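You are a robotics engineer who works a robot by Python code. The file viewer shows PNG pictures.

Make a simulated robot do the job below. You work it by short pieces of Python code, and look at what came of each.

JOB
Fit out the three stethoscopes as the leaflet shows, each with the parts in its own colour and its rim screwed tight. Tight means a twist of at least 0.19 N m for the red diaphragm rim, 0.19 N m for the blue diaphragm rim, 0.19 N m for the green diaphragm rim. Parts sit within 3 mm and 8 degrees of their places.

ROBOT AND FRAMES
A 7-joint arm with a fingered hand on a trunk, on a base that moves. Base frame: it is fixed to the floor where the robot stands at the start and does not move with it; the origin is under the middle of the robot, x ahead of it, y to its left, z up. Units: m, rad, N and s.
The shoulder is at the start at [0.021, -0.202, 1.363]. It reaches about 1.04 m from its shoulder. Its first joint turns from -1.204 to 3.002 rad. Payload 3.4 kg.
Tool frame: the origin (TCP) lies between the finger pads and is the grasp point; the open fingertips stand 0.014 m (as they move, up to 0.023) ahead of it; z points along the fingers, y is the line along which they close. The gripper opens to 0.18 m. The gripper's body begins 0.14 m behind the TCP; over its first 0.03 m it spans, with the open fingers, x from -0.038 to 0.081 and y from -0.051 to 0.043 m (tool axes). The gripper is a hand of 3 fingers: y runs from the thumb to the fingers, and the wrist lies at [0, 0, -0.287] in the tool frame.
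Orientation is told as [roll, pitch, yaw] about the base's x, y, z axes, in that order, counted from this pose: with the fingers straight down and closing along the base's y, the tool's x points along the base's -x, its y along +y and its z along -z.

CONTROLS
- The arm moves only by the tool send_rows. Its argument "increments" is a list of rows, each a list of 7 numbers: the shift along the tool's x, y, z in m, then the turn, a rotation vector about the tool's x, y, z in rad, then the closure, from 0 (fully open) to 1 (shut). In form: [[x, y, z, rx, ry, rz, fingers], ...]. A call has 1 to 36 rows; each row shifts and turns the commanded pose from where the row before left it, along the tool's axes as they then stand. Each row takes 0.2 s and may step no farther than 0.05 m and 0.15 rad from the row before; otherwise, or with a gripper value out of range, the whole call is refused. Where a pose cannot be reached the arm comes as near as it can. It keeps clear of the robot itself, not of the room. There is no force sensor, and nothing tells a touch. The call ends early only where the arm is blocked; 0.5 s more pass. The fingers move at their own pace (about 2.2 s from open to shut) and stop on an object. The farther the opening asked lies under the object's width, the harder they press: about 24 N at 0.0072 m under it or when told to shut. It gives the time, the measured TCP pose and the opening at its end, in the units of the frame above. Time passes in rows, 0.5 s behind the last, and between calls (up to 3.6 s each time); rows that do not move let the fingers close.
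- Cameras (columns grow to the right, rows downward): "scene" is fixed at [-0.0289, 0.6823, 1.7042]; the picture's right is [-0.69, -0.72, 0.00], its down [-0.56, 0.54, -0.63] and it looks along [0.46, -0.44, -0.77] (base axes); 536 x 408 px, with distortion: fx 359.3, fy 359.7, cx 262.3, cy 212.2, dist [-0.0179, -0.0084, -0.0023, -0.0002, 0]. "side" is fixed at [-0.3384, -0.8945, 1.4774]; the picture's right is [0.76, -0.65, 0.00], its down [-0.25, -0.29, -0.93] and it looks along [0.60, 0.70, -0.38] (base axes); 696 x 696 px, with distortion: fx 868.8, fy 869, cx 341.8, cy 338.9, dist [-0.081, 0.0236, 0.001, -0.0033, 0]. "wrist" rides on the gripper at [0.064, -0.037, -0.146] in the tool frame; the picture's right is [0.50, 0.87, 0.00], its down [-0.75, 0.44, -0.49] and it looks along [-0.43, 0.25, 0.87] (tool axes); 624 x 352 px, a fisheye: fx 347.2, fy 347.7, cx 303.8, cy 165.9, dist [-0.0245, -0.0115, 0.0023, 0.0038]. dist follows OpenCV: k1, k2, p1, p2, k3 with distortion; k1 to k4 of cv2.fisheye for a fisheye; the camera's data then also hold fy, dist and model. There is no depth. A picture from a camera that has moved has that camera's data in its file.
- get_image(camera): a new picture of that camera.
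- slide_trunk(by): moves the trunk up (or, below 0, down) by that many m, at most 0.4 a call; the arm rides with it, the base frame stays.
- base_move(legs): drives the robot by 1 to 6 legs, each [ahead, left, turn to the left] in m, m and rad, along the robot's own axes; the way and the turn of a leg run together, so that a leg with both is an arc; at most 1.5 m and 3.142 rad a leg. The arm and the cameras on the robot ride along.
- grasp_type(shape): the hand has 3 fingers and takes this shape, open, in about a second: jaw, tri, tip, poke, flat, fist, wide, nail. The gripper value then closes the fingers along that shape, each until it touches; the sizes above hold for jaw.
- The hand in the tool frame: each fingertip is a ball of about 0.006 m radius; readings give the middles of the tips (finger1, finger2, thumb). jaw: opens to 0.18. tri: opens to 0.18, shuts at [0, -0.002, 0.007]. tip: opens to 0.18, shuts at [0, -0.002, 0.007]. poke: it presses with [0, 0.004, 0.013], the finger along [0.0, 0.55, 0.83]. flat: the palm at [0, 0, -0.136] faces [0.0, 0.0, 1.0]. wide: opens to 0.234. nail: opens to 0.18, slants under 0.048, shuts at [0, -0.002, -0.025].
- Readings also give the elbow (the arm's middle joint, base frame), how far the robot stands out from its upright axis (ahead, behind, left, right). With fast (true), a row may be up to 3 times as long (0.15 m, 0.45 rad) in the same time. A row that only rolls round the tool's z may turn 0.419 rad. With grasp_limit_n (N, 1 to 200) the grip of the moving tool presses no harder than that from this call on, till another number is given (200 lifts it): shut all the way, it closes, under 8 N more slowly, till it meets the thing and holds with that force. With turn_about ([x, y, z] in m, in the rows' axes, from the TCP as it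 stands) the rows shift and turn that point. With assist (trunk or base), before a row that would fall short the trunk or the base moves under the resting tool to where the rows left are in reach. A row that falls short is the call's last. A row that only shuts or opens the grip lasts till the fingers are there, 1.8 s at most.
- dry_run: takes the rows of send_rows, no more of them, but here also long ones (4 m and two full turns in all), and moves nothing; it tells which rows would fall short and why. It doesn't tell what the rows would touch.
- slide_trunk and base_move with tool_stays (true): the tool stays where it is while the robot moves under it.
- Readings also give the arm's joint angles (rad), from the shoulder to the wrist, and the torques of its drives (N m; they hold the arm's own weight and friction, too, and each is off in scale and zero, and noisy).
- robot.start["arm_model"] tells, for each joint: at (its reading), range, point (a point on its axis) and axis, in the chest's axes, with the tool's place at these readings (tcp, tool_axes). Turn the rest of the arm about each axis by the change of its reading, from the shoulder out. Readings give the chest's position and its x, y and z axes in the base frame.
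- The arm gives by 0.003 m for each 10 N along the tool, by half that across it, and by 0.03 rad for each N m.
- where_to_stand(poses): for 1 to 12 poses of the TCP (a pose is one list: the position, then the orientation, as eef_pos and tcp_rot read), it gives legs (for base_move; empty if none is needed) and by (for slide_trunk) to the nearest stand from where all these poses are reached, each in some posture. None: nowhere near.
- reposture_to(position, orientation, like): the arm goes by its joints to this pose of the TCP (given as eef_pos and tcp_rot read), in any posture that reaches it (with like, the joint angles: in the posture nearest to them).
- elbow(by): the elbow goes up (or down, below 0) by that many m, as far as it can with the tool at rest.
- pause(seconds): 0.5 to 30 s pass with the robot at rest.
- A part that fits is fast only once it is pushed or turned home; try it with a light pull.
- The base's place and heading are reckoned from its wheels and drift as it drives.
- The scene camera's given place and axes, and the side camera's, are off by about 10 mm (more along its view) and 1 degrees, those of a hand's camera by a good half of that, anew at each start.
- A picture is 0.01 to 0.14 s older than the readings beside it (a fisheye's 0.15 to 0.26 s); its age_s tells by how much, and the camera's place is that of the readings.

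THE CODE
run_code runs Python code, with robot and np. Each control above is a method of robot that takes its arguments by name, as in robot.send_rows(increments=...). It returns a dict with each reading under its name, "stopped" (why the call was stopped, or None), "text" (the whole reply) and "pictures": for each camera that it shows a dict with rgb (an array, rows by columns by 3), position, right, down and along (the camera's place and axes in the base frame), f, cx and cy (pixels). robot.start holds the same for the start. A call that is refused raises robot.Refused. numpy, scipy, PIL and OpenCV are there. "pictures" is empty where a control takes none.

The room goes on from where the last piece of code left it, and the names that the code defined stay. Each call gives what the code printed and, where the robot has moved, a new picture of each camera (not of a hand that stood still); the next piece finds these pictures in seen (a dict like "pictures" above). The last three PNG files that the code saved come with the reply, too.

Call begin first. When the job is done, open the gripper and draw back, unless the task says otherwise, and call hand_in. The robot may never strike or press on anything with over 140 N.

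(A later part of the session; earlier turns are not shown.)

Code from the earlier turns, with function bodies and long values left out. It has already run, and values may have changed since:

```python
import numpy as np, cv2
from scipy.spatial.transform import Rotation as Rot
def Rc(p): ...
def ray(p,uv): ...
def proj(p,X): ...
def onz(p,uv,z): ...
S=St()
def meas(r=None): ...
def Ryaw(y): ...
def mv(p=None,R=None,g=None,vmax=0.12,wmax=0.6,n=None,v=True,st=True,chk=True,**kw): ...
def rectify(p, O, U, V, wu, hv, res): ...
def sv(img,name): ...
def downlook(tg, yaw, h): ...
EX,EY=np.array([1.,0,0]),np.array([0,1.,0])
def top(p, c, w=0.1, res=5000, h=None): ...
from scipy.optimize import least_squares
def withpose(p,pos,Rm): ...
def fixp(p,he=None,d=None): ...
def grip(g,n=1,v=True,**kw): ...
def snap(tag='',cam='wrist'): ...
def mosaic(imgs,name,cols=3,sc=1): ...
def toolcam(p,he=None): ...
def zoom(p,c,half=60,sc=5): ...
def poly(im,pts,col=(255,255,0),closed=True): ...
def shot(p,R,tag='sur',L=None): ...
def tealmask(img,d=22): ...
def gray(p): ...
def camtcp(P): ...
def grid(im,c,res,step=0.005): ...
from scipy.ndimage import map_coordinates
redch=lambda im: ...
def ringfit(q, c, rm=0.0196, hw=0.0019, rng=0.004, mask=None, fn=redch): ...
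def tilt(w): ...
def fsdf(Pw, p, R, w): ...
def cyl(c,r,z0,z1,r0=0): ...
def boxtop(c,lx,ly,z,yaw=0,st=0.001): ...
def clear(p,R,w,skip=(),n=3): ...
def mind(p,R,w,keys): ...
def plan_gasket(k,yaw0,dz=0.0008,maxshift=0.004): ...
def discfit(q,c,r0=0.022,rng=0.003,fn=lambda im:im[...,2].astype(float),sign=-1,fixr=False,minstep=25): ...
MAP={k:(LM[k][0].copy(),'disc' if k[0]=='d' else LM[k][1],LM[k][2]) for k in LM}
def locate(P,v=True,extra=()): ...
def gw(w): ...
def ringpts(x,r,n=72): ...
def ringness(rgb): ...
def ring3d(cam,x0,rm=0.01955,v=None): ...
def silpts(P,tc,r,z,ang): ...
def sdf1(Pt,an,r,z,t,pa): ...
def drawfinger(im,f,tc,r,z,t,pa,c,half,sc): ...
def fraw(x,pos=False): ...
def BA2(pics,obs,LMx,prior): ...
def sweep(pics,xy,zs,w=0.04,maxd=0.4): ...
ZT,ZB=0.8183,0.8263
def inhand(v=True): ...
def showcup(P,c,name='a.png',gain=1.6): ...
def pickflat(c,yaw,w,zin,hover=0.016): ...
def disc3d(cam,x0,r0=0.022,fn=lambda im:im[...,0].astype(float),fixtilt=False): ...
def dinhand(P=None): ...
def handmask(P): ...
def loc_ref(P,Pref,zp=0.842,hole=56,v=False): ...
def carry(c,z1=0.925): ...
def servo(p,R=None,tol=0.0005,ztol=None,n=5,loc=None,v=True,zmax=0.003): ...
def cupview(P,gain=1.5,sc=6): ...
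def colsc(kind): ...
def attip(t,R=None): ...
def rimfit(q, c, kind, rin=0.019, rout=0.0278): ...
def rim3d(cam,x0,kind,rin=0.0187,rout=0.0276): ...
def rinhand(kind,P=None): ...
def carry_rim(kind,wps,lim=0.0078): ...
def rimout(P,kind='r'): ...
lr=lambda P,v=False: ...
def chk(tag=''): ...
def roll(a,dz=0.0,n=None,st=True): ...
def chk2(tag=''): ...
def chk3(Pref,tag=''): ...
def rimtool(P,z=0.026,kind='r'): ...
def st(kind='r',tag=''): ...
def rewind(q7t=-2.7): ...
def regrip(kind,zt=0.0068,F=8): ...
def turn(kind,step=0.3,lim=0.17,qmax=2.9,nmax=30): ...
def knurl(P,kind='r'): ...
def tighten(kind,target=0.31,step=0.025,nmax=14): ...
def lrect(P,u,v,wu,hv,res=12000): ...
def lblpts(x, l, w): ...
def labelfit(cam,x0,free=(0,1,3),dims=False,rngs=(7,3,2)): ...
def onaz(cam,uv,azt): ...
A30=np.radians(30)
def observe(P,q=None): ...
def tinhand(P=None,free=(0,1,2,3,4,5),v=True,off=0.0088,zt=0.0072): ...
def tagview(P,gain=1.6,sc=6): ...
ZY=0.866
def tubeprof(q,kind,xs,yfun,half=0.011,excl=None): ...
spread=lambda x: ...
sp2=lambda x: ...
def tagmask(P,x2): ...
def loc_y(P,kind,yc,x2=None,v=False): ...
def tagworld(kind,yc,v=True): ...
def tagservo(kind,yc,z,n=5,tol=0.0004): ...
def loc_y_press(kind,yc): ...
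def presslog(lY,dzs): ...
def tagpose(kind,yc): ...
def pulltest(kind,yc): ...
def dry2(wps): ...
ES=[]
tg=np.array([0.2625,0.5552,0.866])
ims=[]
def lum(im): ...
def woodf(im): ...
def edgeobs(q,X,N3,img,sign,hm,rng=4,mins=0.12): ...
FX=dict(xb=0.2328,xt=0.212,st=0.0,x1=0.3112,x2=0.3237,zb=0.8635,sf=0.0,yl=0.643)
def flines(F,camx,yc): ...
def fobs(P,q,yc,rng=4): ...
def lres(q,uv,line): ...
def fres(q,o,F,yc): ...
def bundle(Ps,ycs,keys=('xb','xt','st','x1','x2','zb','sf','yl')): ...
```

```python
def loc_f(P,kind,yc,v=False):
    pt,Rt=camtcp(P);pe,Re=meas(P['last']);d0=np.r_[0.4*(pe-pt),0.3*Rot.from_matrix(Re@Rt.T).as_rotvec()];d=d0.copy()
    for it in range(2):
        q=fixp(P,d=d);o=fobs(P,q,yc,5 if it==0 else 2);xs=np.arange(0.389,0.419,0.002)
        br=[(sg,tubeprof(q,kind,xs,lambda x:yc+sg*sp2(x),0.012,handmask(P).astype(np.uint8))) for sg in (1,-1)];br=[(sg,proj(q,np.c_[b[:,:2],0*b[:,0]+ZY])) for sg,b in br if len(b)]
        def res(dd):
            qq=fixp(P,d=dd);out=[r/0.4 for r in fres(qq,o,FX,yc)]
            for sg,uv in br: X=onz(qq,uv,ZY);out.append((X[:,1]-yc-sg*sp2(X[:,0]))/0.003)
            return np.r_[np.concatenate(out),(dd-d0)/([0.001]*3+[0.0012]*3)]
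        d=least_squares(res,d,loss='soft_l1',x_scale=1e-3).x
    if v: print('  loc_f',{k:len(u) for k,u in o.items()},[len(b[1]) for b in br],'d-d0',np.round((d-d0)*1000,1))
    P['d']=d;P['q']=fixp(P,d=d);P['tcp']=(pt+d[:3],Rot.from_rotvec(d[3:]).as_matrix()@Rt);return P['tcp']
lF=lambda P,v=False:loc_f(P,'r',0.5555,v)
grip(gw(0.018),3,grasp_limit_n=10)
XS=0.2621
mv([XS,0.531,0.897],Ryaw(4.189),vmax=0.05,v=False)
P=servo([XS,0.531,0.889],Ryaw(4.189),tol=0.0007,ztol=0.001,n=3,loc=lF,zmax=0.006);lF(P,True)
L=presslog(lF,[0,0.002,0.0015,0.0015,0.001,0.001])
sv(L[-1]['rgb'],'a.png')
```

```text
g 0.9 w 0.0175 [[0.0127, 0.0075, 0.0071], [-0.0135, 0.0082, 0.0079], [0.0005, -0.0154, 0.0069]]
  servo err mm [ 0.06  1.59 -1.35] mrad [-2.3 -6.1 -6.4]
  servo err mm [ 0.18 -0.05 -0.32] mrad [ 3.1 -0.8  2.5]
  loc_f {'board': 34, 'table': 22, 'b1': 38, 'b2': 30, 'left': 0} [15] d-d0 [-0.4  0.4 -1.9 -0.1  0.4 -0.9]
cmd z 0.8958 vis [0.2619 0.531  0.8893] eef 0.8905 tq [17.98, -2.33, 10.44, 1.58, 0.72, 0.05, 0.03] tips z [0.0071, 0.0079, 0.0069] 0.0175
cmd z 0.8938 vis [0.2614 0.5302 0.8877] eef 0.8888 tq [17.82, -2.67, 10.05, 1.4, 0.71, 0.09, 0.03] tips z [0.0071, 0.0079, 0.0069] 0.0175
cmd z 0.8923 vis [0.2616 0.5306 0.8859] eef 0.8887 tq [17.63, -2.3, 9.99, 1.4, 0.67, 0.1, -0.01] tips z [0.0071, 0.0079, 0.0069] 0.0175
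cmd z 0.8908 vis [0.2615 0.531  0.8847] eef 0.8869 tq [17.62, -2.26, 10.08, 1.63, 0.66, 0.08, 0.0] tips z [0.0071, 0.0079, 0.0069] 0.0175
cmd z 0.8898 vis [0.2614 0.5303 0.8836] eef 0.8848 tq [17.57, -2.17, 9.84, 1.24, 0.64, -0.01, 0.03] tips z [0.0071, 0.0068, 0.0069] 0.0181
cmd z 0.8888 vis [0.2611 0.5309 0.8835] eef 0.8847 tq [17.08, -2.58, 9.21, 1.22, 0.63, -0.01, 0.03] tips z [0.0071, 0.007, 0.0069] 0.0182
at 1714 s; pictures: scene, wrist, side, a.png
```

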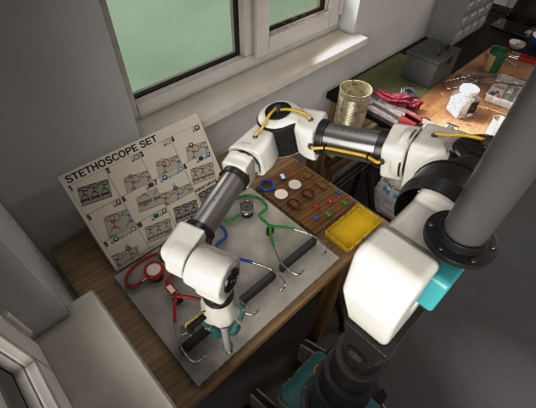

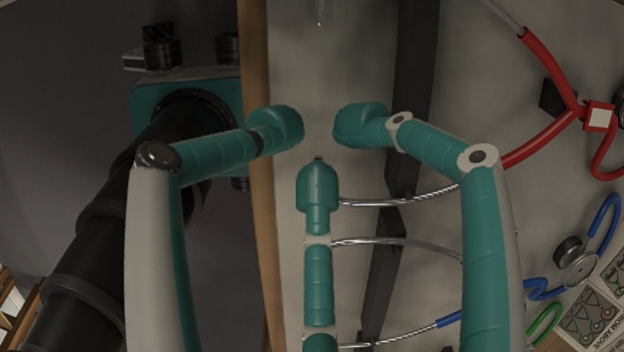

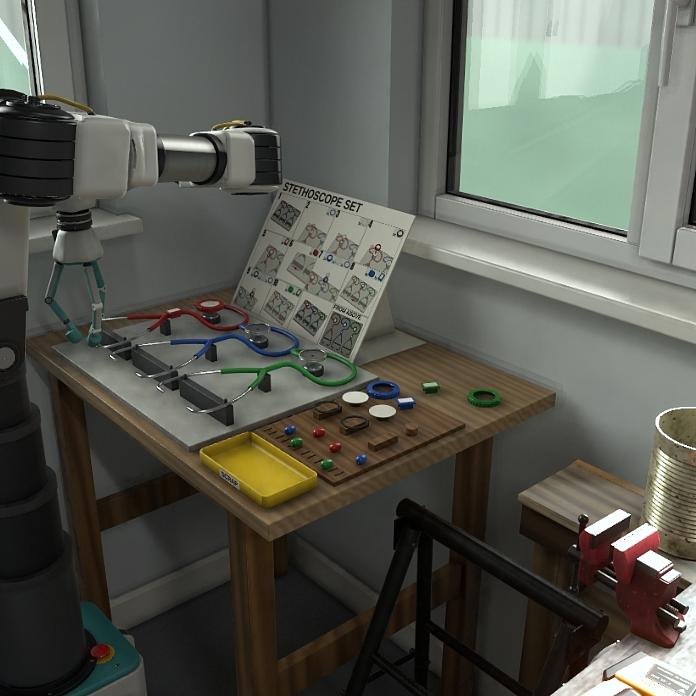

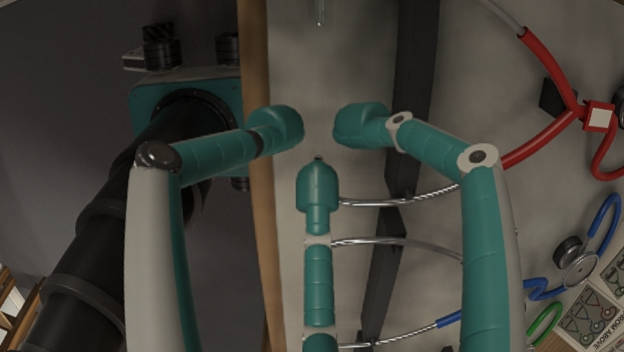

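```python
L=presslog(lF,[0.001])
ZS=0.8654
mv(S.p+[0.005,0,0.04],vmax=0.04,v=False);grip(gw(0.06),2,v=False)
mv([0.33,0.45,0.93],Ryaw(2.6),v=False);mv([0.40,0.15,0.92],Ryaw(2.6),v=False)
ET=[];tg=np.array([0.40,0.02,0.833])
for yaw in [2.618,1.05]:
    p,R=downlook(tg,yaw,0.032);P=shot(p,R,L=ET);locate(P)
mosaic([grid(top(P['q'],[0.385,0.0,0.833],0.17,5000,0.09)*1.6,[0.385,0.0],5000,0.01) for P in ET],'a.png',cols=1)
mosaic([P['rgb'] for P in ET],'b.png',cols=2)
```

```text
cmd z 0.8878 vis [0.261  0.5306 0.8834] eef 0.8847 tq [17.09, -2.26, 8.65, 0.87, 0.27, 0.02, 0.03] tips z [0.0071, 0.0073, 0.0069] 0.0179
s2 t 1746.4 pos [0.4261 0.0196 0.8602] rpy [-0.003 -0.003  2.62 ] err mm [ 0.6 -0.4 -4.8] rot [0.004 0.001 0.002] w 0.0597 q [ 1.33  1.24 -1.66  1.92 -1.77  1.29 -0.33]
  loc {'er1': 0.5, 'er2': 0.1, 'eb1': 0.2, 'eb2': 0.2, 'eg2': 0.2} d [ 0.1  0.7 -0.8  0.7 -0.4  0. ]
s15 t 1762.3 pos [ 0.4015 -0.0067  0.8596] rpy [-0.002  0.     1.057] err mm [ 1.5 -1.2 -5.4] rot [-0.001 -0.002  0.007] w 0.0597 q [ 1.33  1.34 -1.68  1.98 -1.78  1.28  1.2 ]
  loc {'tb': 0.2, 'er2': 0.3, 'eg1': 0.2, 'k2': 0.1} d [-0.8 -1.1  0.7  0.1 -0.5  0.5]
at 1762 s; pictures: scene, wrist, side, a.png, b.png
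```

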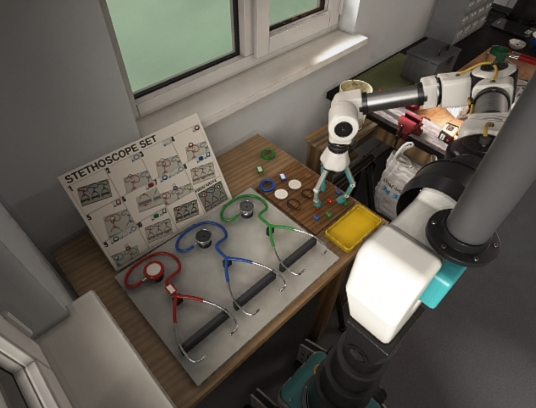

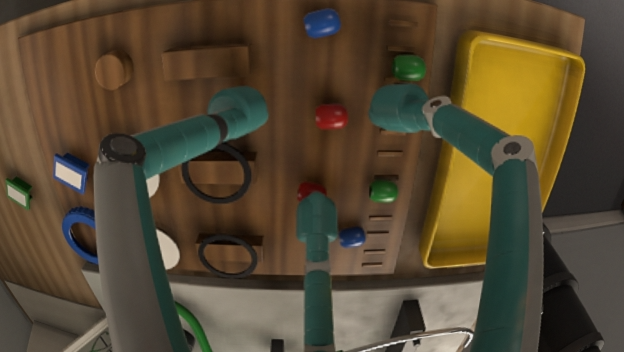

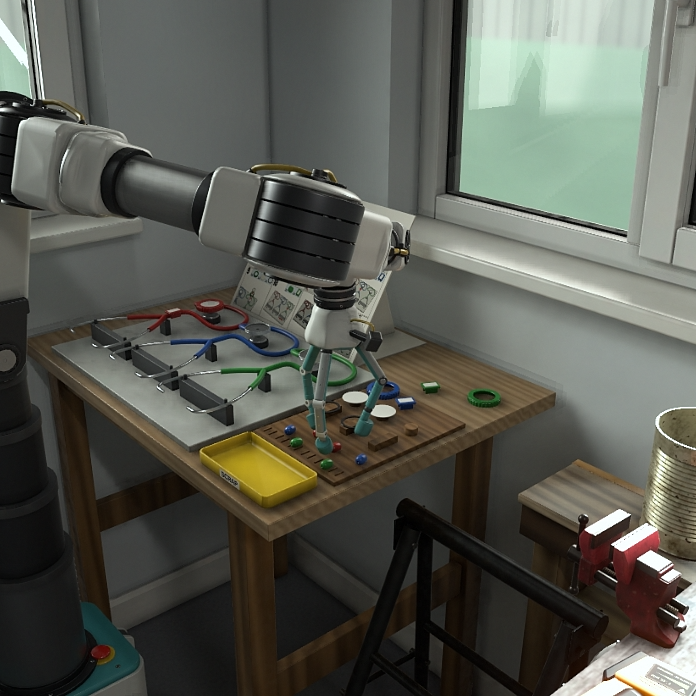

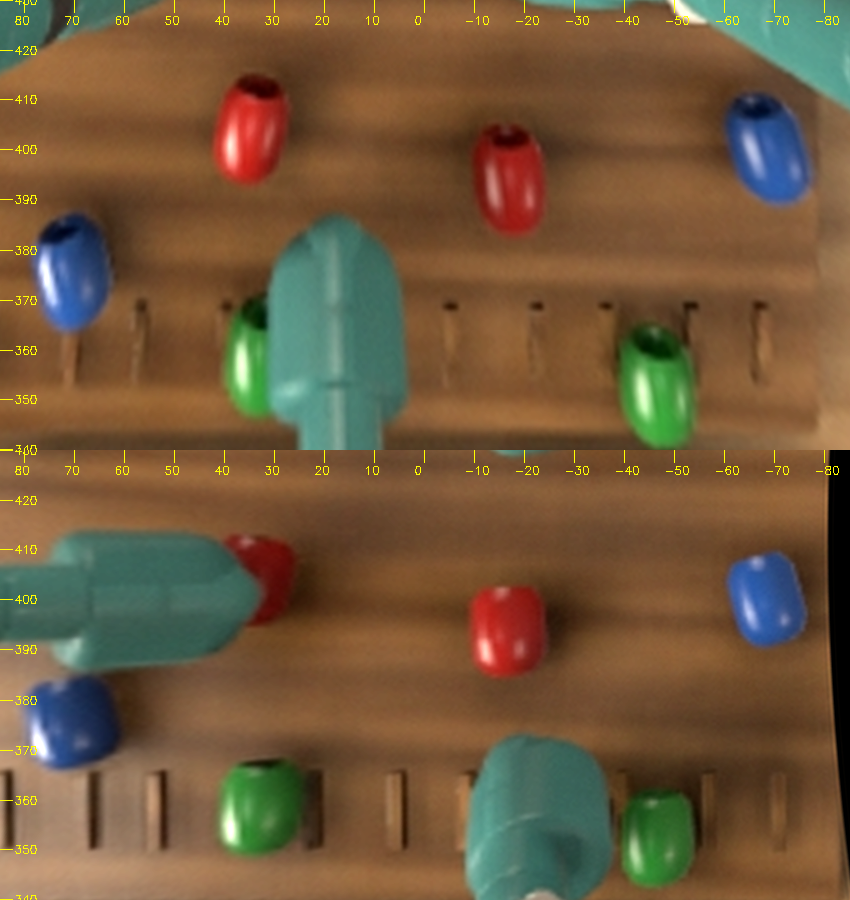

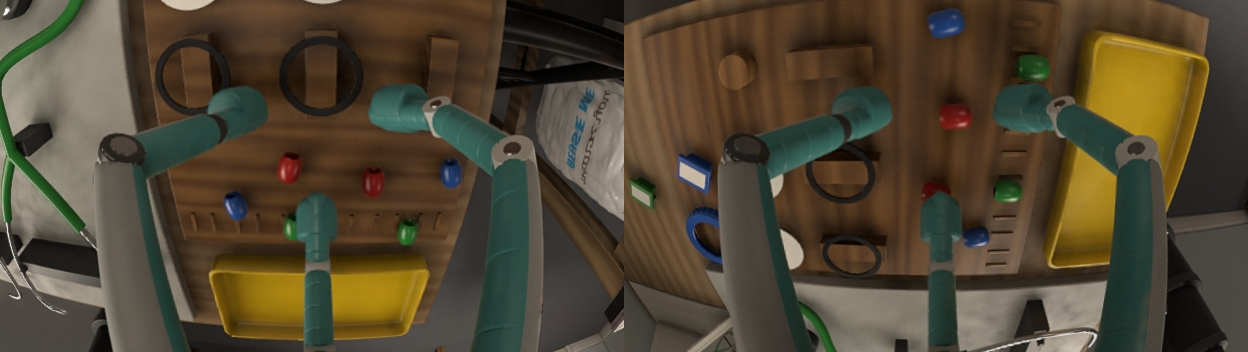

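```python
def persp(q,X,up,half=0.014,res=16000):
    d=X-q['position'];d/=np.linalg.norm(d);V=-(up-d*(up@d));V/=np.linalg.norm(V);U=np.cross(V,d)
    return rectify(q,X,U,V,2*half,2*half,res)
ims=[persp(ET[1]['q'],MAP[k][0],EX) for k in ['er2','eb2','eg2']]+[persp(ET[0]['q'],MAP[k][0],EX) for k in ['er1','er2','eg2']]
ims=[np.clip(i*1.7,0,255).astype(np.uint8) for i in ims]
for im in ims:
    for k in range(0,29,2): cv2.line(im,(k*16,0),(k*16,8),(255,255,0),1);cv2.line(im,(0,k*16),(8,k*16),(255,255,0),1)
mosaic(ims,'a.png',cols=3)
```

```text
at 1762 s; pictures: a.png
```

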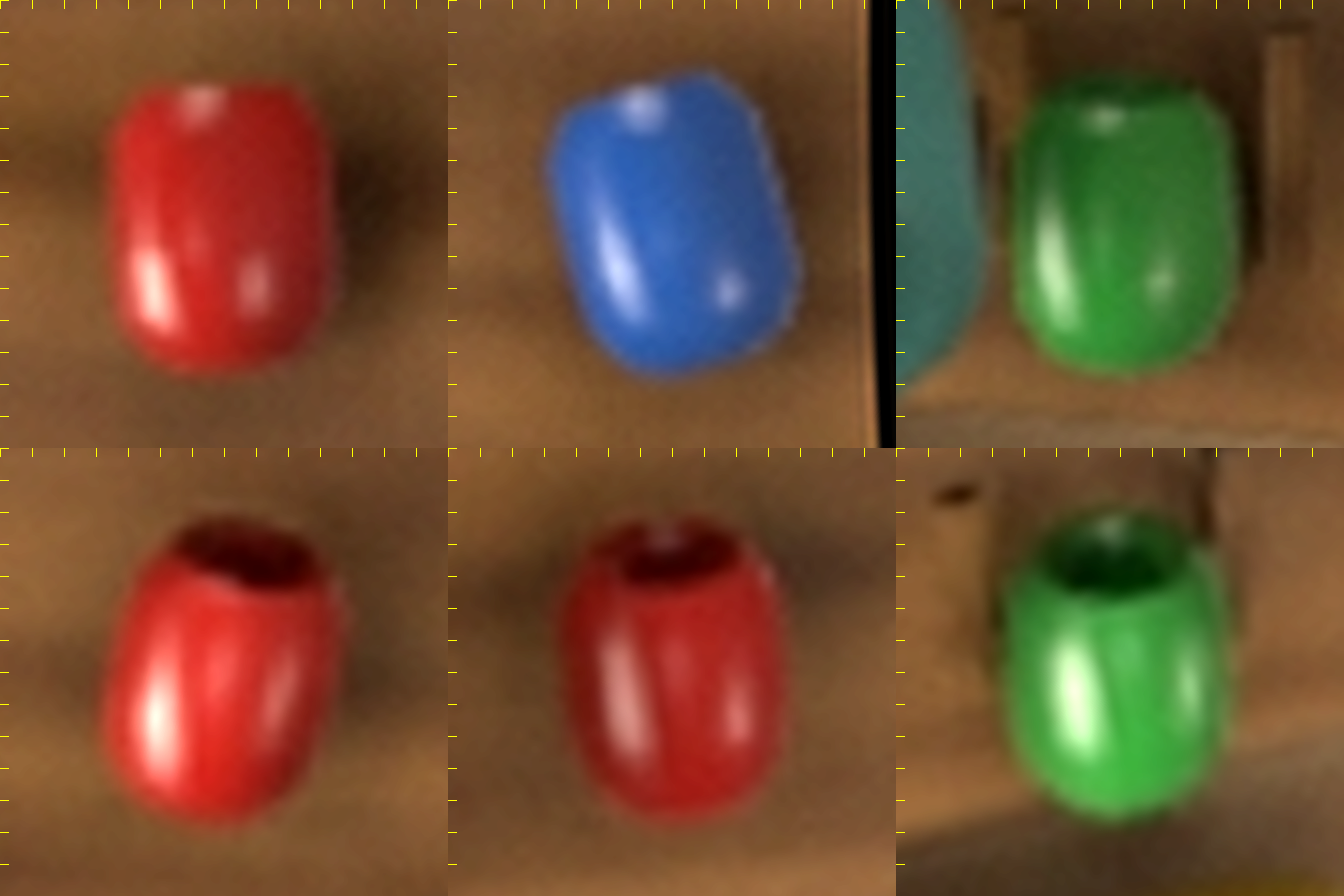

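```python
EPS=np.array([9,8.6,7.7,6,3,-3,-5,-7,-8.3,-8.9,-9.05])/1000;EPR=np.array([4.8,5.4,6.2,6.8,7.05,7.05,6.8,6.0,4.5,2.5,0])/1000
def eaxis(x): return np.array([np.cos(x[3])*np.cos(x[4]),np.sin(x[3])*np.cos(x[4]),np.sin(x[4])])
def esupp(a,n):
    an=n@a;per=np.sqrt(np.clip(1-an**2,1e-9,1));H=EPS[None]*an[:,None]+EPR[None]*per[:,None];j=H.argmax(1)
    return H.max(1),EPS[j][:,None]*a+EPR[j][:,None]*(n-an[:,None]*a)/per[:,None]
def eoutline(cam,x,m=360):
    d=x[:3]-cam['position'];d/=np.linalg.norm(d);u=np.cross(d,EX+0.3*EY);u/=np.linalg.norm(u);w=np.cross(d,u);t=np.linspace(0,2*np.pi,m,endpoint=False)
    n=np.cos(t)[:,None]*u+np.sin(t)[:,None]*w;h,Xs=esupp(eaxis(x),n);U=proj(cam,x[:3]+Xs)
    U=np.r_[U,U[:1]];s=np.r_[0,np.cumsum(np.linalg.norm(np.diff(U,axis=0),axis=1))];si=np.linspace(0,s[-1],64,endpoint=False)
    V=np.c_[np.interp(si,s,U[:,0]),np.interp(si,s,U[:,1])];T=np.roll(V,-1,0)-np.roll(V,1,0);T/=np.linalg.norm(T,axis=1)[:,None];N=np.c_[T[:,1],-T[:,0]]
    if ((V-V.mean(0))*N).sum()<0: N=-N
    return V,N,T
def ecol(kind):
    def fn(im):
        f=cv2.GaussianBlur(im.astype(np.float32),(0,0),0.5)+4;r,g,b=f[...,0],f[...,1],f[...,2];s=r+g+b
        return 100*{'r':(r-1.6*g)/s*1.0,'g':(g-r)/s*1.5,'b':(b-r)/s}[kind]
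    return fn
def earfit(cam,x0,kind,free=(0,1,3),rngs=(7,3,2),useteal=True):
    x=np.r_[x0,np.zeros(5-len(x0))].astype(float);xi=x.copy();free=list(free);img=ecol(kind)(cam['rgb']);tm=tealmask(cam['rgb'],3)
    for rng in rngs:
        V,N,T=eoutline(cam,x);ss=np.arange(-rng-1.5,rng+1.5,0.1);Q=V[:,None]+N[:,None]*ss[:,None];v=map_coordinates(img,[Q[...,1],Q[...,0]],order=3)
        d=np.roll(v,10,1)-np.roll(v,-10,1);d[:,np.abs(ss)>rng]=-1e9;E=Q[np.arange(len(V)),d.argmax(1)];ok=d.max(1)>max(5,0.3*np.percentile(d.max(1),80))
        if useteal: ok&=tm[np.clip(E[:,1].astype(int),0,351),np.clip(E[:,0].astype(int),0,623)]==0
        if ok.sum()<16: return None,0
        E,T_,N_=E[ok],T[ok],N[ok];n=np.cross(ray(cam,E),ray(cam,E+T_));n/=np.linalg.norm(n,axis=1)[:,None];n*=np.sign(((ray(cam,E+N_))*n).sum(1))[:,None]
        def res(y):
            z=x.copy();z[free]=y[:-1];return np.r_[(n@(cam['position']-z[:3])-esupp(eaxis(z),n)[0]-y[-1])/0.00015,y[-1]/0.0001,(z[3:]-xi[3:])/0.5]
        o=least_squares(res,np.r_[x[free],0],loss='soft_l1',x_scale=np.r_[np.array([1e-3]*3+[0.1]*2)[free],1e-3]);x[free]=o.x[:-1]
    return x,(int(ok.sum()),round(o.x[-1]*1000,2),round(float(np.median(np.abs(o.fun[:-3]))*0.15),2))
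def eshow(cam,x,half=28,sc=8,gain=1.7):
    uv=np.round(proj(cam,x[:3])).astype(int);im,f=zoom(cam,tuple(uv),half,sc);im=np.clip(im*gain,0,255).astype(np.uint8);poly(im,f(eoutline(cam,x)[0]))
    a=eaxis(x);u=np.cross(a,[0,0,1]);u/=np.linalg.norm(u);w=np.cross(a,u);t=np.linspace(0,2*np.pi,40)
    poly(im,f(proj(cam,x[:3]+0.009*a+0.0046*(np.cos(t)[:,None]*u+np.sin(t)[:,None]*w))),(0,255,255));return im
ims=[];EA={}
for k in ['er1','er2','eb1','eb2','eg1','eg2']:
    for P in ET:
        x,n=earfit(P['q'],np.r_[MAP[k][0][:2],ZB+0.007,0],k[1],rngs=(6,4,3,2))
        if x is not None: print(k,np.round(x,4),n);ims.append(eshow(P['q'],x,22,7))
mosaic(ims,'a.png',cols=4)
```

```text
er1 [ 0.4038  0.035   0.8333 -0.2416  0.    ] (64, -0.53, 0.14)
er1 [ 0.4036  0.0345  0.8333 -0.2833  0.    ] (38, -0.65, 0.14)
er2 [ 0.3941 -0.0167  0.8333  0.0902  0.    ] (63, -0.58, 0.12)
er2 [ 0.3936 -0.0164  0.8333  0.0035  0.    ] (64, -0.4, 0.11)
eb1 [0.3752 0.0705 0.8333 0.1396 0.    ] (64, -0.41, 0.32)
eb1 [0.3752 0.0705 0.8333 0.0819 0.    ] (64, -0.87, 0.19)
eb2 [ 0.4001 -0.0684  0.8333  0.3223  0.    ] (64, -0.42, 0.19)
eb2 [ 0.4    -0.0686  0.8333  0.2721  0.    ] (64, -0.05, 0.11)
eg1 [ 0.3584  0.0333  0.8333 -0.1407  0.    ] (34, -0.77, 0.2)
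eg1 [ 0.3582  0.0329  0.8333 -0.2166  0.    ] (64, -0.6, 0.21)
eg2 [ 0.3521 -0.0463  0.8333  0.0098  0.    ] (64, -0.32, 0.2)
eg2 [ 0.3524 -0.0467  0.8333 -0.0589  0.    ] (64, -0.27, 0.18)
at 1762 s; pictures: a.png
```

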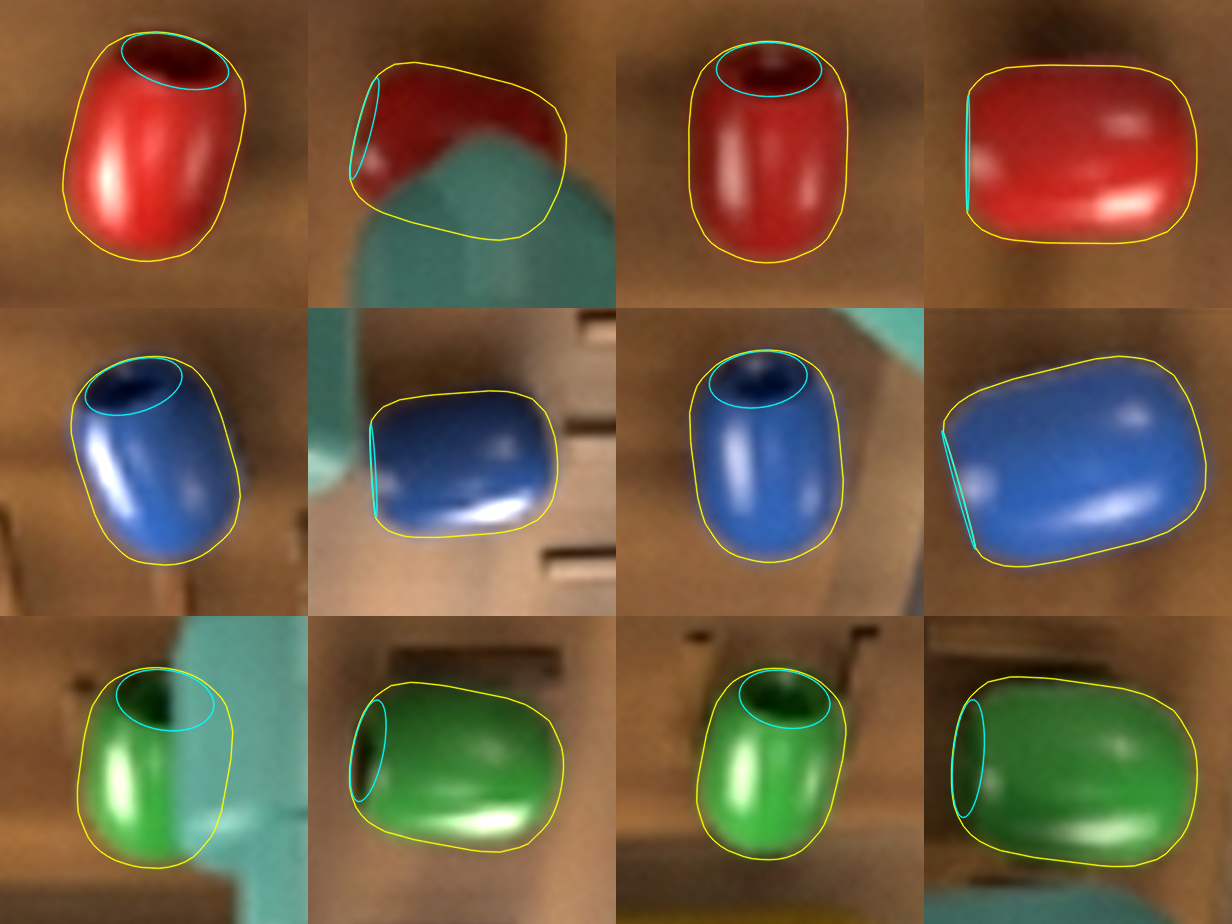

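```python
def toolframe(P):
    # frame with x along 'away from finger2', z up (tool z reversed), origin TCP
    cam=toolcam(P);M=np.array([[np.cos(A30),-np.sin(A30),0],[-np.sin(A30),-np.cos(A30),0],[0,0,-1.]]);return withpose(P,M@cam['position'],M@Rc(cam)),M
def einhand(kind,P=None,v=True,x0=(0.0055,0,-0.0097,0,0),rngs=(6,3,2)):
    P=P or snap();cam,M=toolframe(P);x,n=earfit(cam,x0,kind,rngs=rngs);P['ex']=x;P['ecam']=cam
    if v: print('ear in hand',None if x is None else (np.round(x[:3]*1000,2),round(x[3],3)),n,'w',P['last']['gripper_width'],np.round(np.hypot(*np.array(P['last']['fingertips'])[:,:2].T)*1000,1))
    return P,x
def ehview(P,sc=8,gain=1.7,ov=True):
    im,f=zoom(P,(318,131),30,sc);im=np.clip(im*gain,0,255).astype(np.uint8);x=P.get('ex')
    if ov and x is not None:
        cam=P['ecam'];poly(im,f(eoutline(cam,x)[0]));a=eaxis(x);u=np.cross(a,[0,0,1]);u/=np.linalg.norm(u);w=np.cross(a,u);t=np.linspace(0,2*np.pi,40)
        poly(im,f(proj(cam,x[:3]+0.009*a+0.0046*(np.cos(t)[:,None]*u+np.sin(t)[:,None]*w))),(0,255,255))
    return im
def earapproach(k,ce,az,off=0.006,w=0.030):
    ce=np.array([ce[0],ce[1],ZB+0.007]);MAP[k]=(ce,k[1],0.009);gR=Ryaw(2.618+az);a=np.array([np.cos(az),np.sin(az),0]);gp=ce-off*a+[0,0,0.0097]
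    mv([gp[0],gp[1],0.875],gR,vmax=0.08,v=False);grip(gw(w),2,v=False,grasp_limit_n=3)
    servo(gp+[0,0,0.02],gR,tol=0.0008,ztol=0.001,n=3,zmax=0.012);return gp,gR
gp,gR=earapproach('er2',[0.3939,-0.0166],0.04)
mv(S.p-[0,0,0.02],vmax=0.015,v=False);P=servo(gp,gR,tol=0.0006,ztol=0.0004,n=5,zmax=0.002);locate(P)
L=[einhand('r',P)[0]];print(S.r['joint torques'])
mosaic([ehview(p) for p in L],'a.png',cols=3)
```

```text
servo err mm [-2.07  0.7  -5.74] mrad [ 0.3 -4.1 -1.3]
  servo err mm [-0.35  0.06 -1.78] mrad [-0.7 -4.2 -0.9]
  servo err mm [-0.64  0.4  -0.51] mrad [ 0.4 -4.2 -2.2]
  servo err mm [-0.09  1.09  0.08] mrad [ 0.8 -3.9 -1. ]
  servo err mm [ 0.39 -0.09 -0.85] mrad [-2.2 -4.  -0.9]
  servo err mm [0.58 0.03 0.51] mrad [-0.1 -4.7 -2.1]
  servo err mm [ 0.04 -0.36  0.37] mrad [ 0.4 -4.8 -1.6]
  loc {'eg1': 0.3, 'eg2': 0.4} d [ 0.3 -0.2  0.3  0.  -0.1 -0.4]
ear in hand (array([ 5.42, -0.13, -9.7 ]), 0.029) (64, -0.46, 0.09) w 0.0313 [21.2 21.9 22.1]
[11.63, 3.41, 9.02, 1.61, 0.59, 0.06, 0.04]
at 1790 s; pictures: scene, wrist, side, a.png
```

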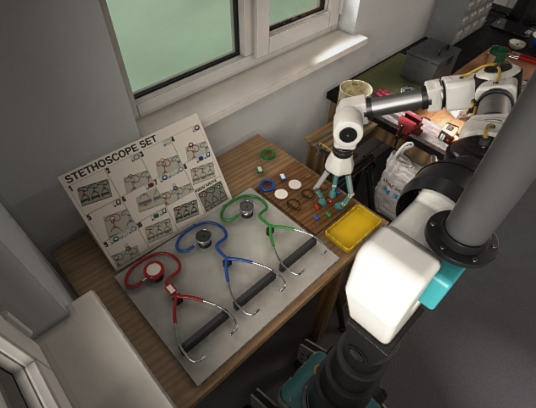

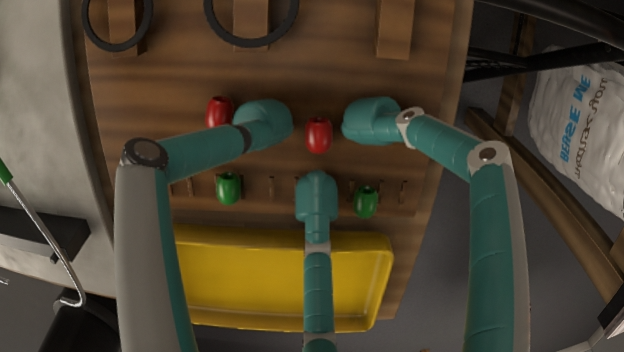

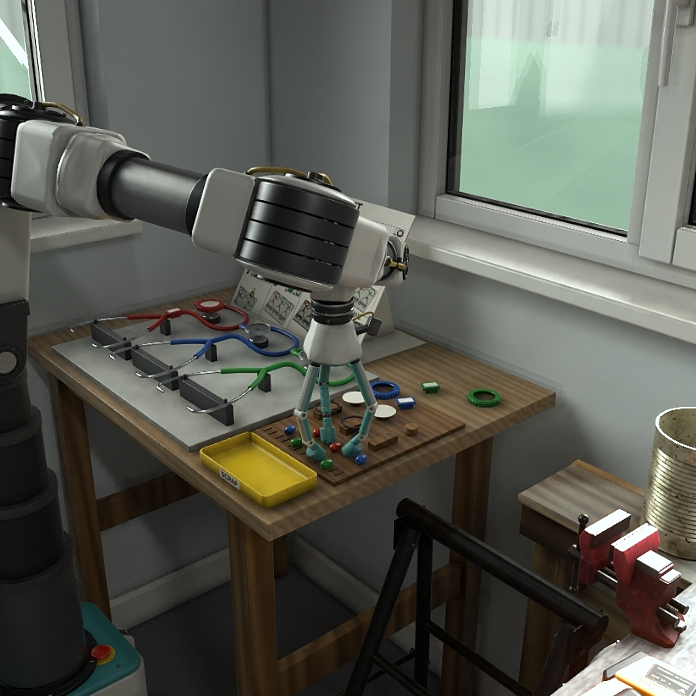

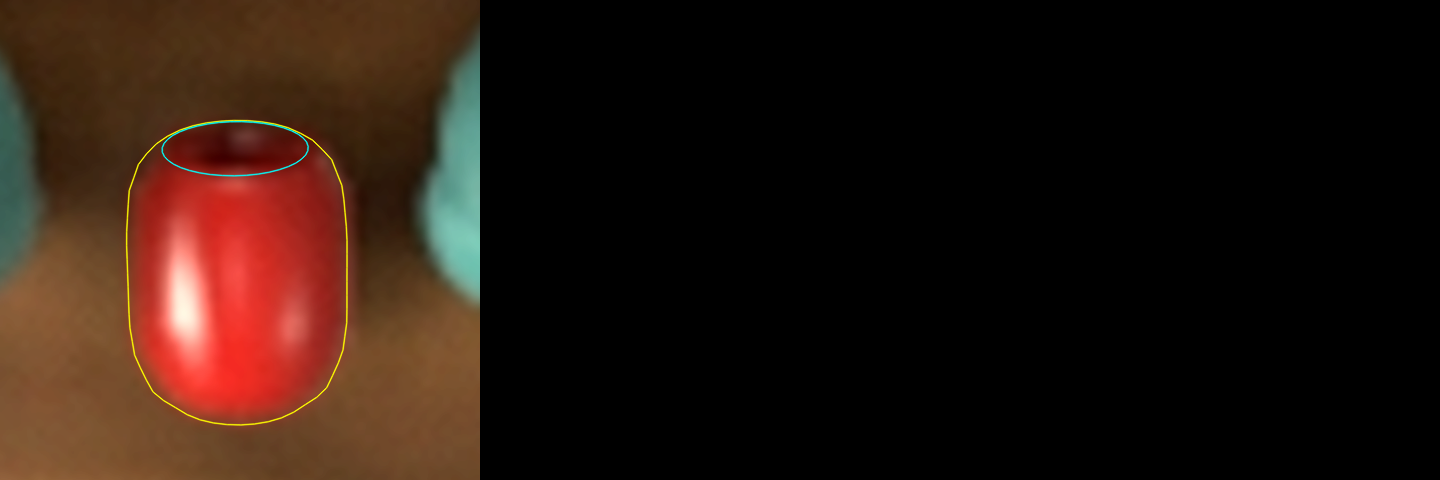

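```python
del MAP['er2']
for w in [0.023,0.0195,0.016]:
    grip(gw(w),2,v=False,grasp_limit_n=3);L.append(einhand('r')[0])
mv(S.p+[0,0,0.005],vmax=0.01,v=False);L.append(einhand('r')[0])
S.r=robot.pause(seconds=10);L.append(einhand('r')[0])
mosaic([ehview(p) for p in L],'a.png',cols=3)
```

```text
ear in hand (array([ 5.52,  2.72, -9.7 ]), 0.045) (57, -0.42, 0.12) w 0.021 [17.8 18.1 18.1]
ear in hand (array([ 5.63, -0.29, -9.7 ]), -0.072) (48, -0.28, 0.19) w 0.0178 [16.6 16.1 16.1]
ear in hand (array([ 4.68, -0.14, -9.7 ]), -0.043) (47, -0.41, 0.34) w 0.0148 [15.6 14.9 14.8]
ear in hand (array([ 4.48, -0.03, -9.7 ]), -0.068) (46, -0.46, 0.32) w 0.0147 [15.6 14.9 14.8]
ear in hand (array([ 5.54,  0.11, -9.7 ]), -0.045) (44, -0.14, 0.33) w 0.0147 [15.6 14.9 14.8]
at 1808 s; pictures: scene, wrist, side, a.png
```

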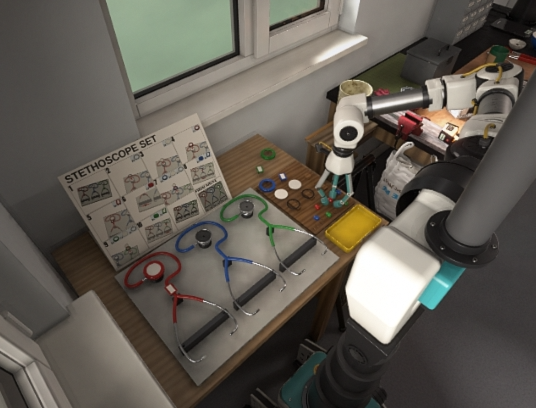

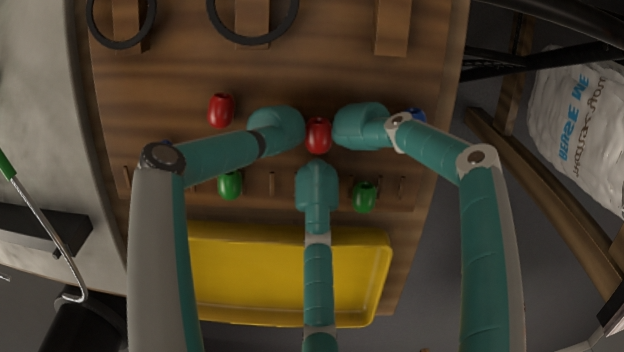

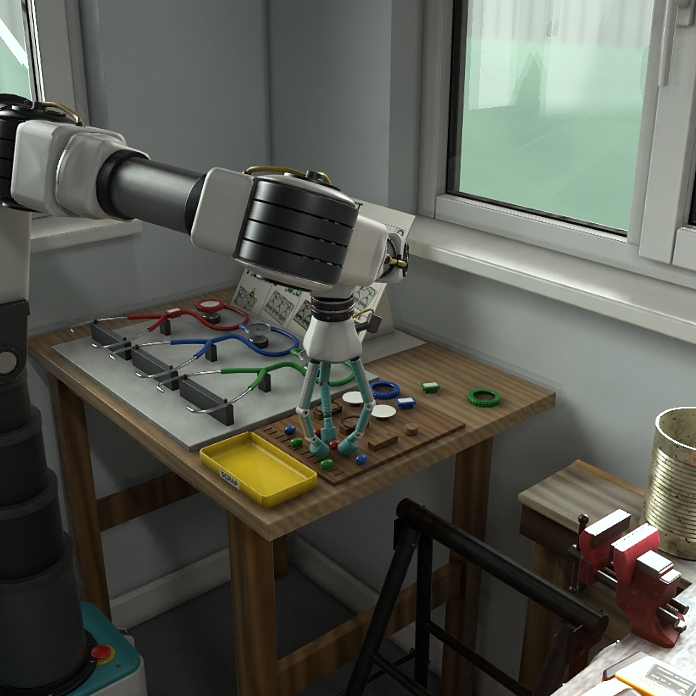

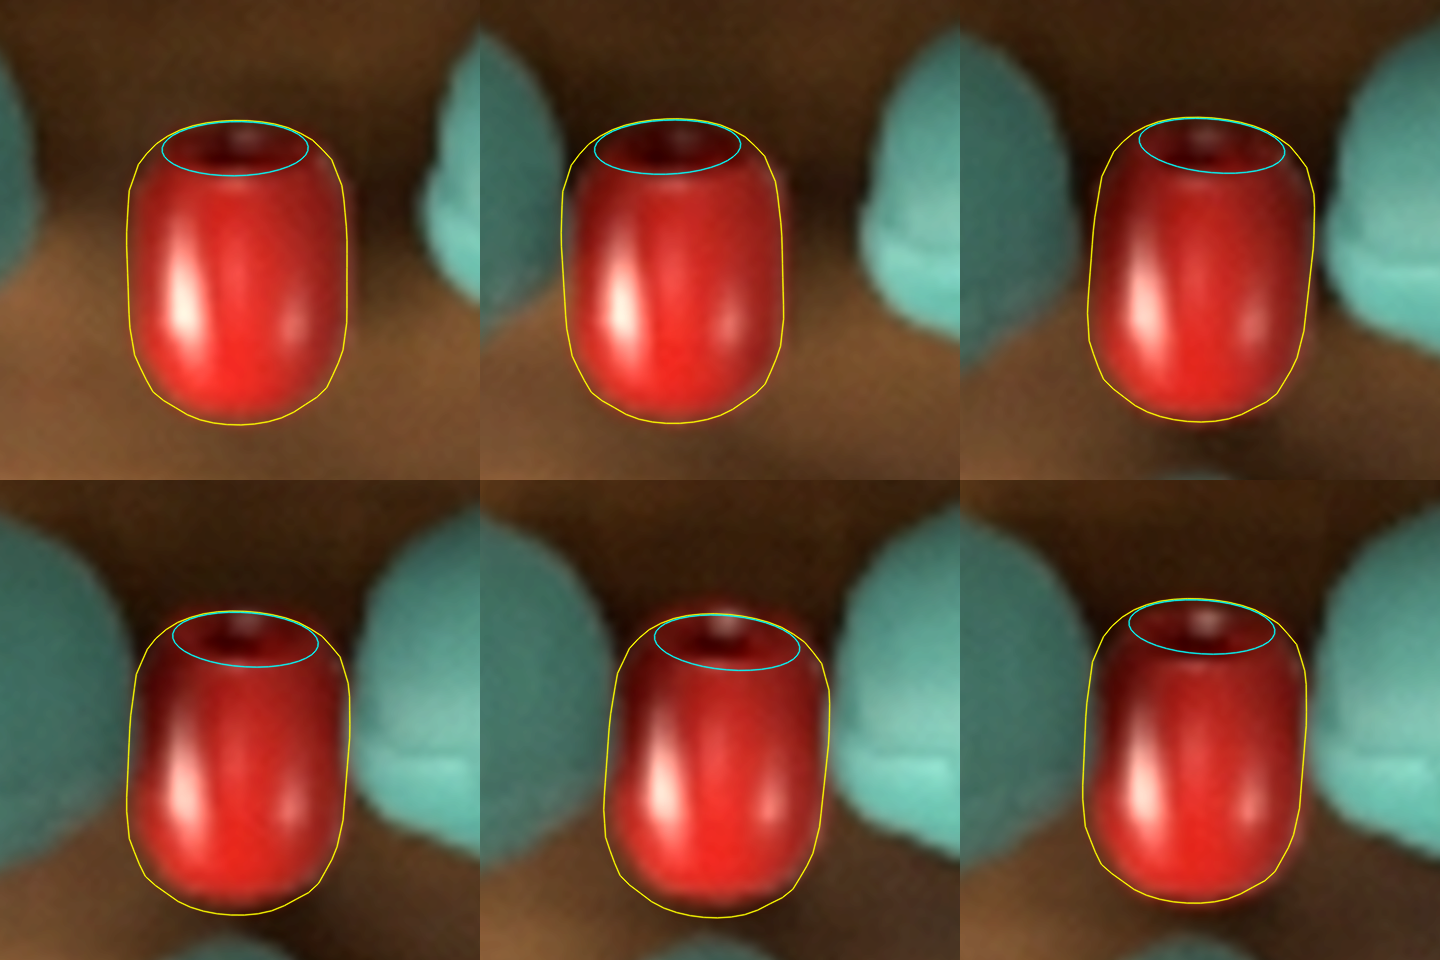

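```python
PE0=L[-1]
mv([S.p[0],S.p[1],0.908],vmax=0.05,v=False);L=[einhand('r')[0]]
mv([0.37,0.28,0.908],Ryaw(3.2),vmax=0.1,v=False);L.append(einhand('r')[0])
mv([0.30,0.55,0.908],Ryaw(4.189),vmax=0.1,v=False);L.append(einhand('r')[0])
mv([XS,0.568,0.895],vmax=0.05);P,x=einhand('r');L.append(P);print(lF(P,True)[0])
mosaic([ehview(p) for p in L],'a.png',cols=2)
```

```text
ear in hand (array([ 5.34, -0.21, -9.7 ]), -0.059) (49, -0.59, 0.1) w 0.0147 [15.6 14.9 14.8]
ear in hand (array([ 5.31, -0.32, -9.7 ]), -0.014) (49, -0.83, 0.1) w 0.0147 [15.6 14.9 14.8]
ear in hand (array([ 5.64, -0.32, -9.7 ]), -0.012) (48, -0.79, 0.12) w 0.0147 [15.6 14.9 14.8]
s2 t 1830.5 pos [0.2625 0.5661 0.8895] rpy [ 0.002  0.    -2.09 ] err mm [ 0.4 -1.9 -5.5] rot [-0.001 -0.002  0.004] w 0.0147 q [ 1.4  -0.22 -1.72  1.65 -1.76  1.48 -0.73]
ear in hand (array([ 5.51, -0.36, -9.7 ]), -0.009) (50, -0.87, 0.1) w 0.0147 [15.6 14.9 14.8]
  loc_f {'board': 46, 'table': 34, 'b1': 35, 'b2': 27, 'left': 5} [2] d-d0 [-0.4 -0.7 -1.1 -0.7  0.2 -0.9]
[0.2619 0.5656 0.8887]
at 1831 s; pictures: scene, wrist, side, a.png
```

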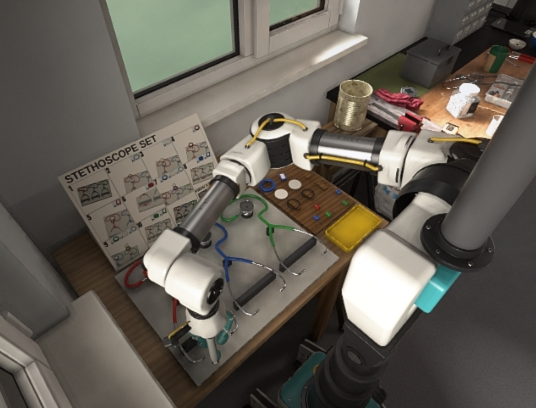

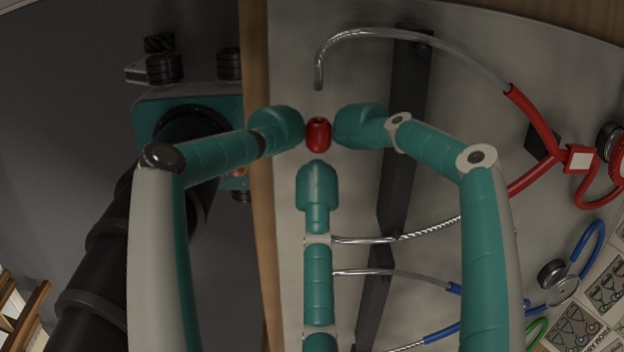

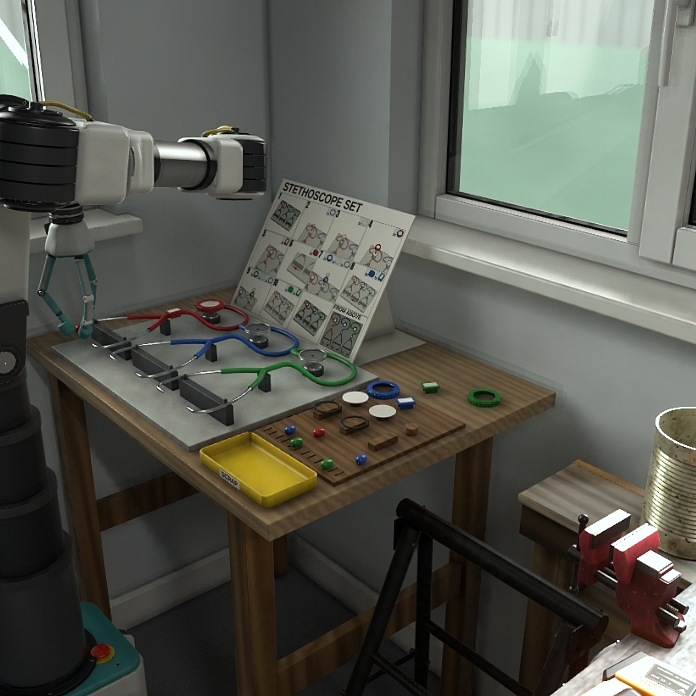

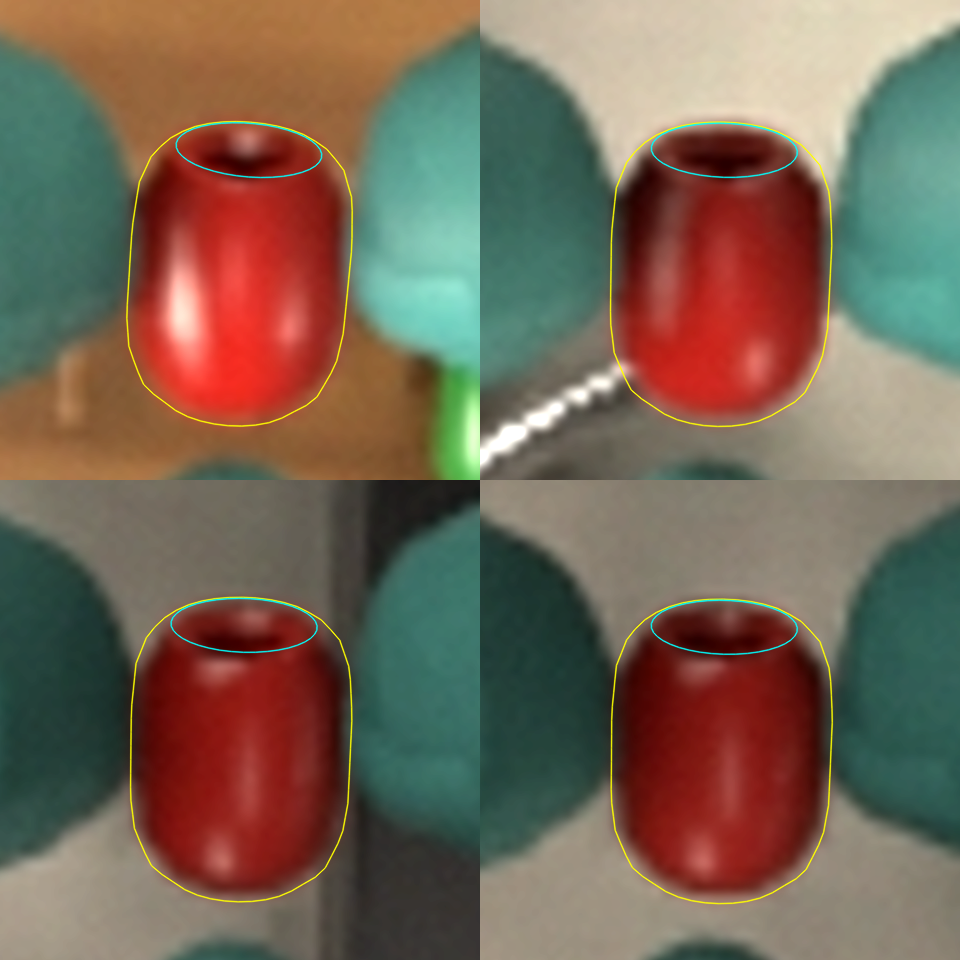

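```python
YC={'r':0.5555,'b':0.3873,'g':0.2191}
def stubview(P,sg,yc,sc=8,gain=1.8):
    im,f=zoom(P,(318,118),45,sc);im=np.clip(im*gain,0,255).astype(np.uint8);q=P['q']
    for dx in (-0.0022,0.0022): poly(im,f(proj(q,np.array([[XS+dx,yc+sg*0.0363,ZS],[XS+dx,yc+sg*0.05,ZS]]))),(0,255,0),False)
    poly(im,f(proj(q,np.array([[XS-0.003,yc+sg*0.0363,ZS],[XS+0.003,yc+sg*0.0363,ZS]]))),(0,255,0),False);return im
def earstate(kind,sg,v=True):
    yc=YC[kind];P,x=einhand(kind,v=False);pt,Rt=loc_f(P,kind,yc);M=toolframe(P)[1]
    if x is None: print('no fit');return P,None
    cw=pt+Rt@M.T@x[:3];a=Rt@M.T@eaxis(x);b=cw+0.009*a
    e=np.array([b[0]-XS,sg*(b[1]-yc)-0.0363,b[2]-ZS]);P['e']=e
    if v: print(' tcp',np.round(pt,4),'hand',np.round(x[:2]*1000,1),round(x[3],3),'| bore dx,depth,dz',np.round(e*1000,2),'axis',np.round(a,2),'w',S.r['gripper_width'],'tq',S.r['joint torques'])
    return P,e
def earservo(kind,sg,depth,dz=0.0,n=5,tol=0.0004):
    for i in range(n+1):
        P,e=earstate(kind,sg);m=np.array([-e[0],sg*(depth-e[1]),dz-e[2]])
        if (abs(m[0])<tol and abs(m[2])<tol and abs(m[1])<0.001) or i==n: break
        assert np.abs(m).max()<0.02
        mv(S.p+m*(0.9 if np.abs(m).max()>0.002 else 0.6),vmax=0.02,v=False)
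    return P,e
P,e=earservo('r',1,-0.004,-0.0003)
sv(stubview(P,1,YC['r']),'a.png')
```

```text
tcp [0.2619 0.5656 0.8888] hand [ 5.5 -0.4] -0.014 | bore dx,depth,dz [  0.21 -11.71  13.66] axis [0.01 1.   0.  ] w 0.0147 tq [17.76, -3.05, 10.28, 1.27, 0.68, 0.02, 0.02]
 tcp [0.2617 0.5723 0.8765] hand [ 5.4 -0.4] -0.016 | bore dx,depth,dz [ 0.12 -5.07  1.38] axis [ 0.01  1.   -0.  ] w 0.0147 tq [17.43, -3.19, 10.07, 1.54, 0.68, 0.05, 0.03]
 tcp [0.2615 0.5732 0.8753] hand [ 5.4 -0.4] -0.012 | bore dx,depth,dz [-0.17 -4.17  0.21] axis [ 0.01  1.   -0.  ] w 0.0147 tq [17.32, -3.45, 10.24, 1.35, 0.67, 0.08, 0.02]
 tcp [0.2615 0.5732 0.8753] hand [ 5.4 -0.4] -0.021 | bore dx,depth,dz [-0.06 -4.16  0.17] axis [ 0.02  1.   -0.  ] w 0.0147 tq [17.28, -3.53, 10.19, 1.57, 0.67, 0.04, 0.0]
 tcp [0.2615 0.5733 0.8753] hand [ 5.4 -0.4] 0.001 | bore dx,depth,dz [-0.29 -4.11  0.19] axis [-0.01  1.   -0.  ] w 0.0147 tq [17.76, -3.46, 10.23, 1.61, 0.65, 0.1, 0.06]
 tcp [0.2615 0.5733 0.8753] hand [ 5.4 -0.4] -0.017 | bore dx,depth,dz [-0.12 -4.13  0.18] axis [ 0.01  1.   -0.  ] w 0.0147 tq [17.34, -3.56, 10.35, 1.33, 0.67, 0.07, 0.04]
at 1846 s; pictures: scene, wrist, side, a.png
```

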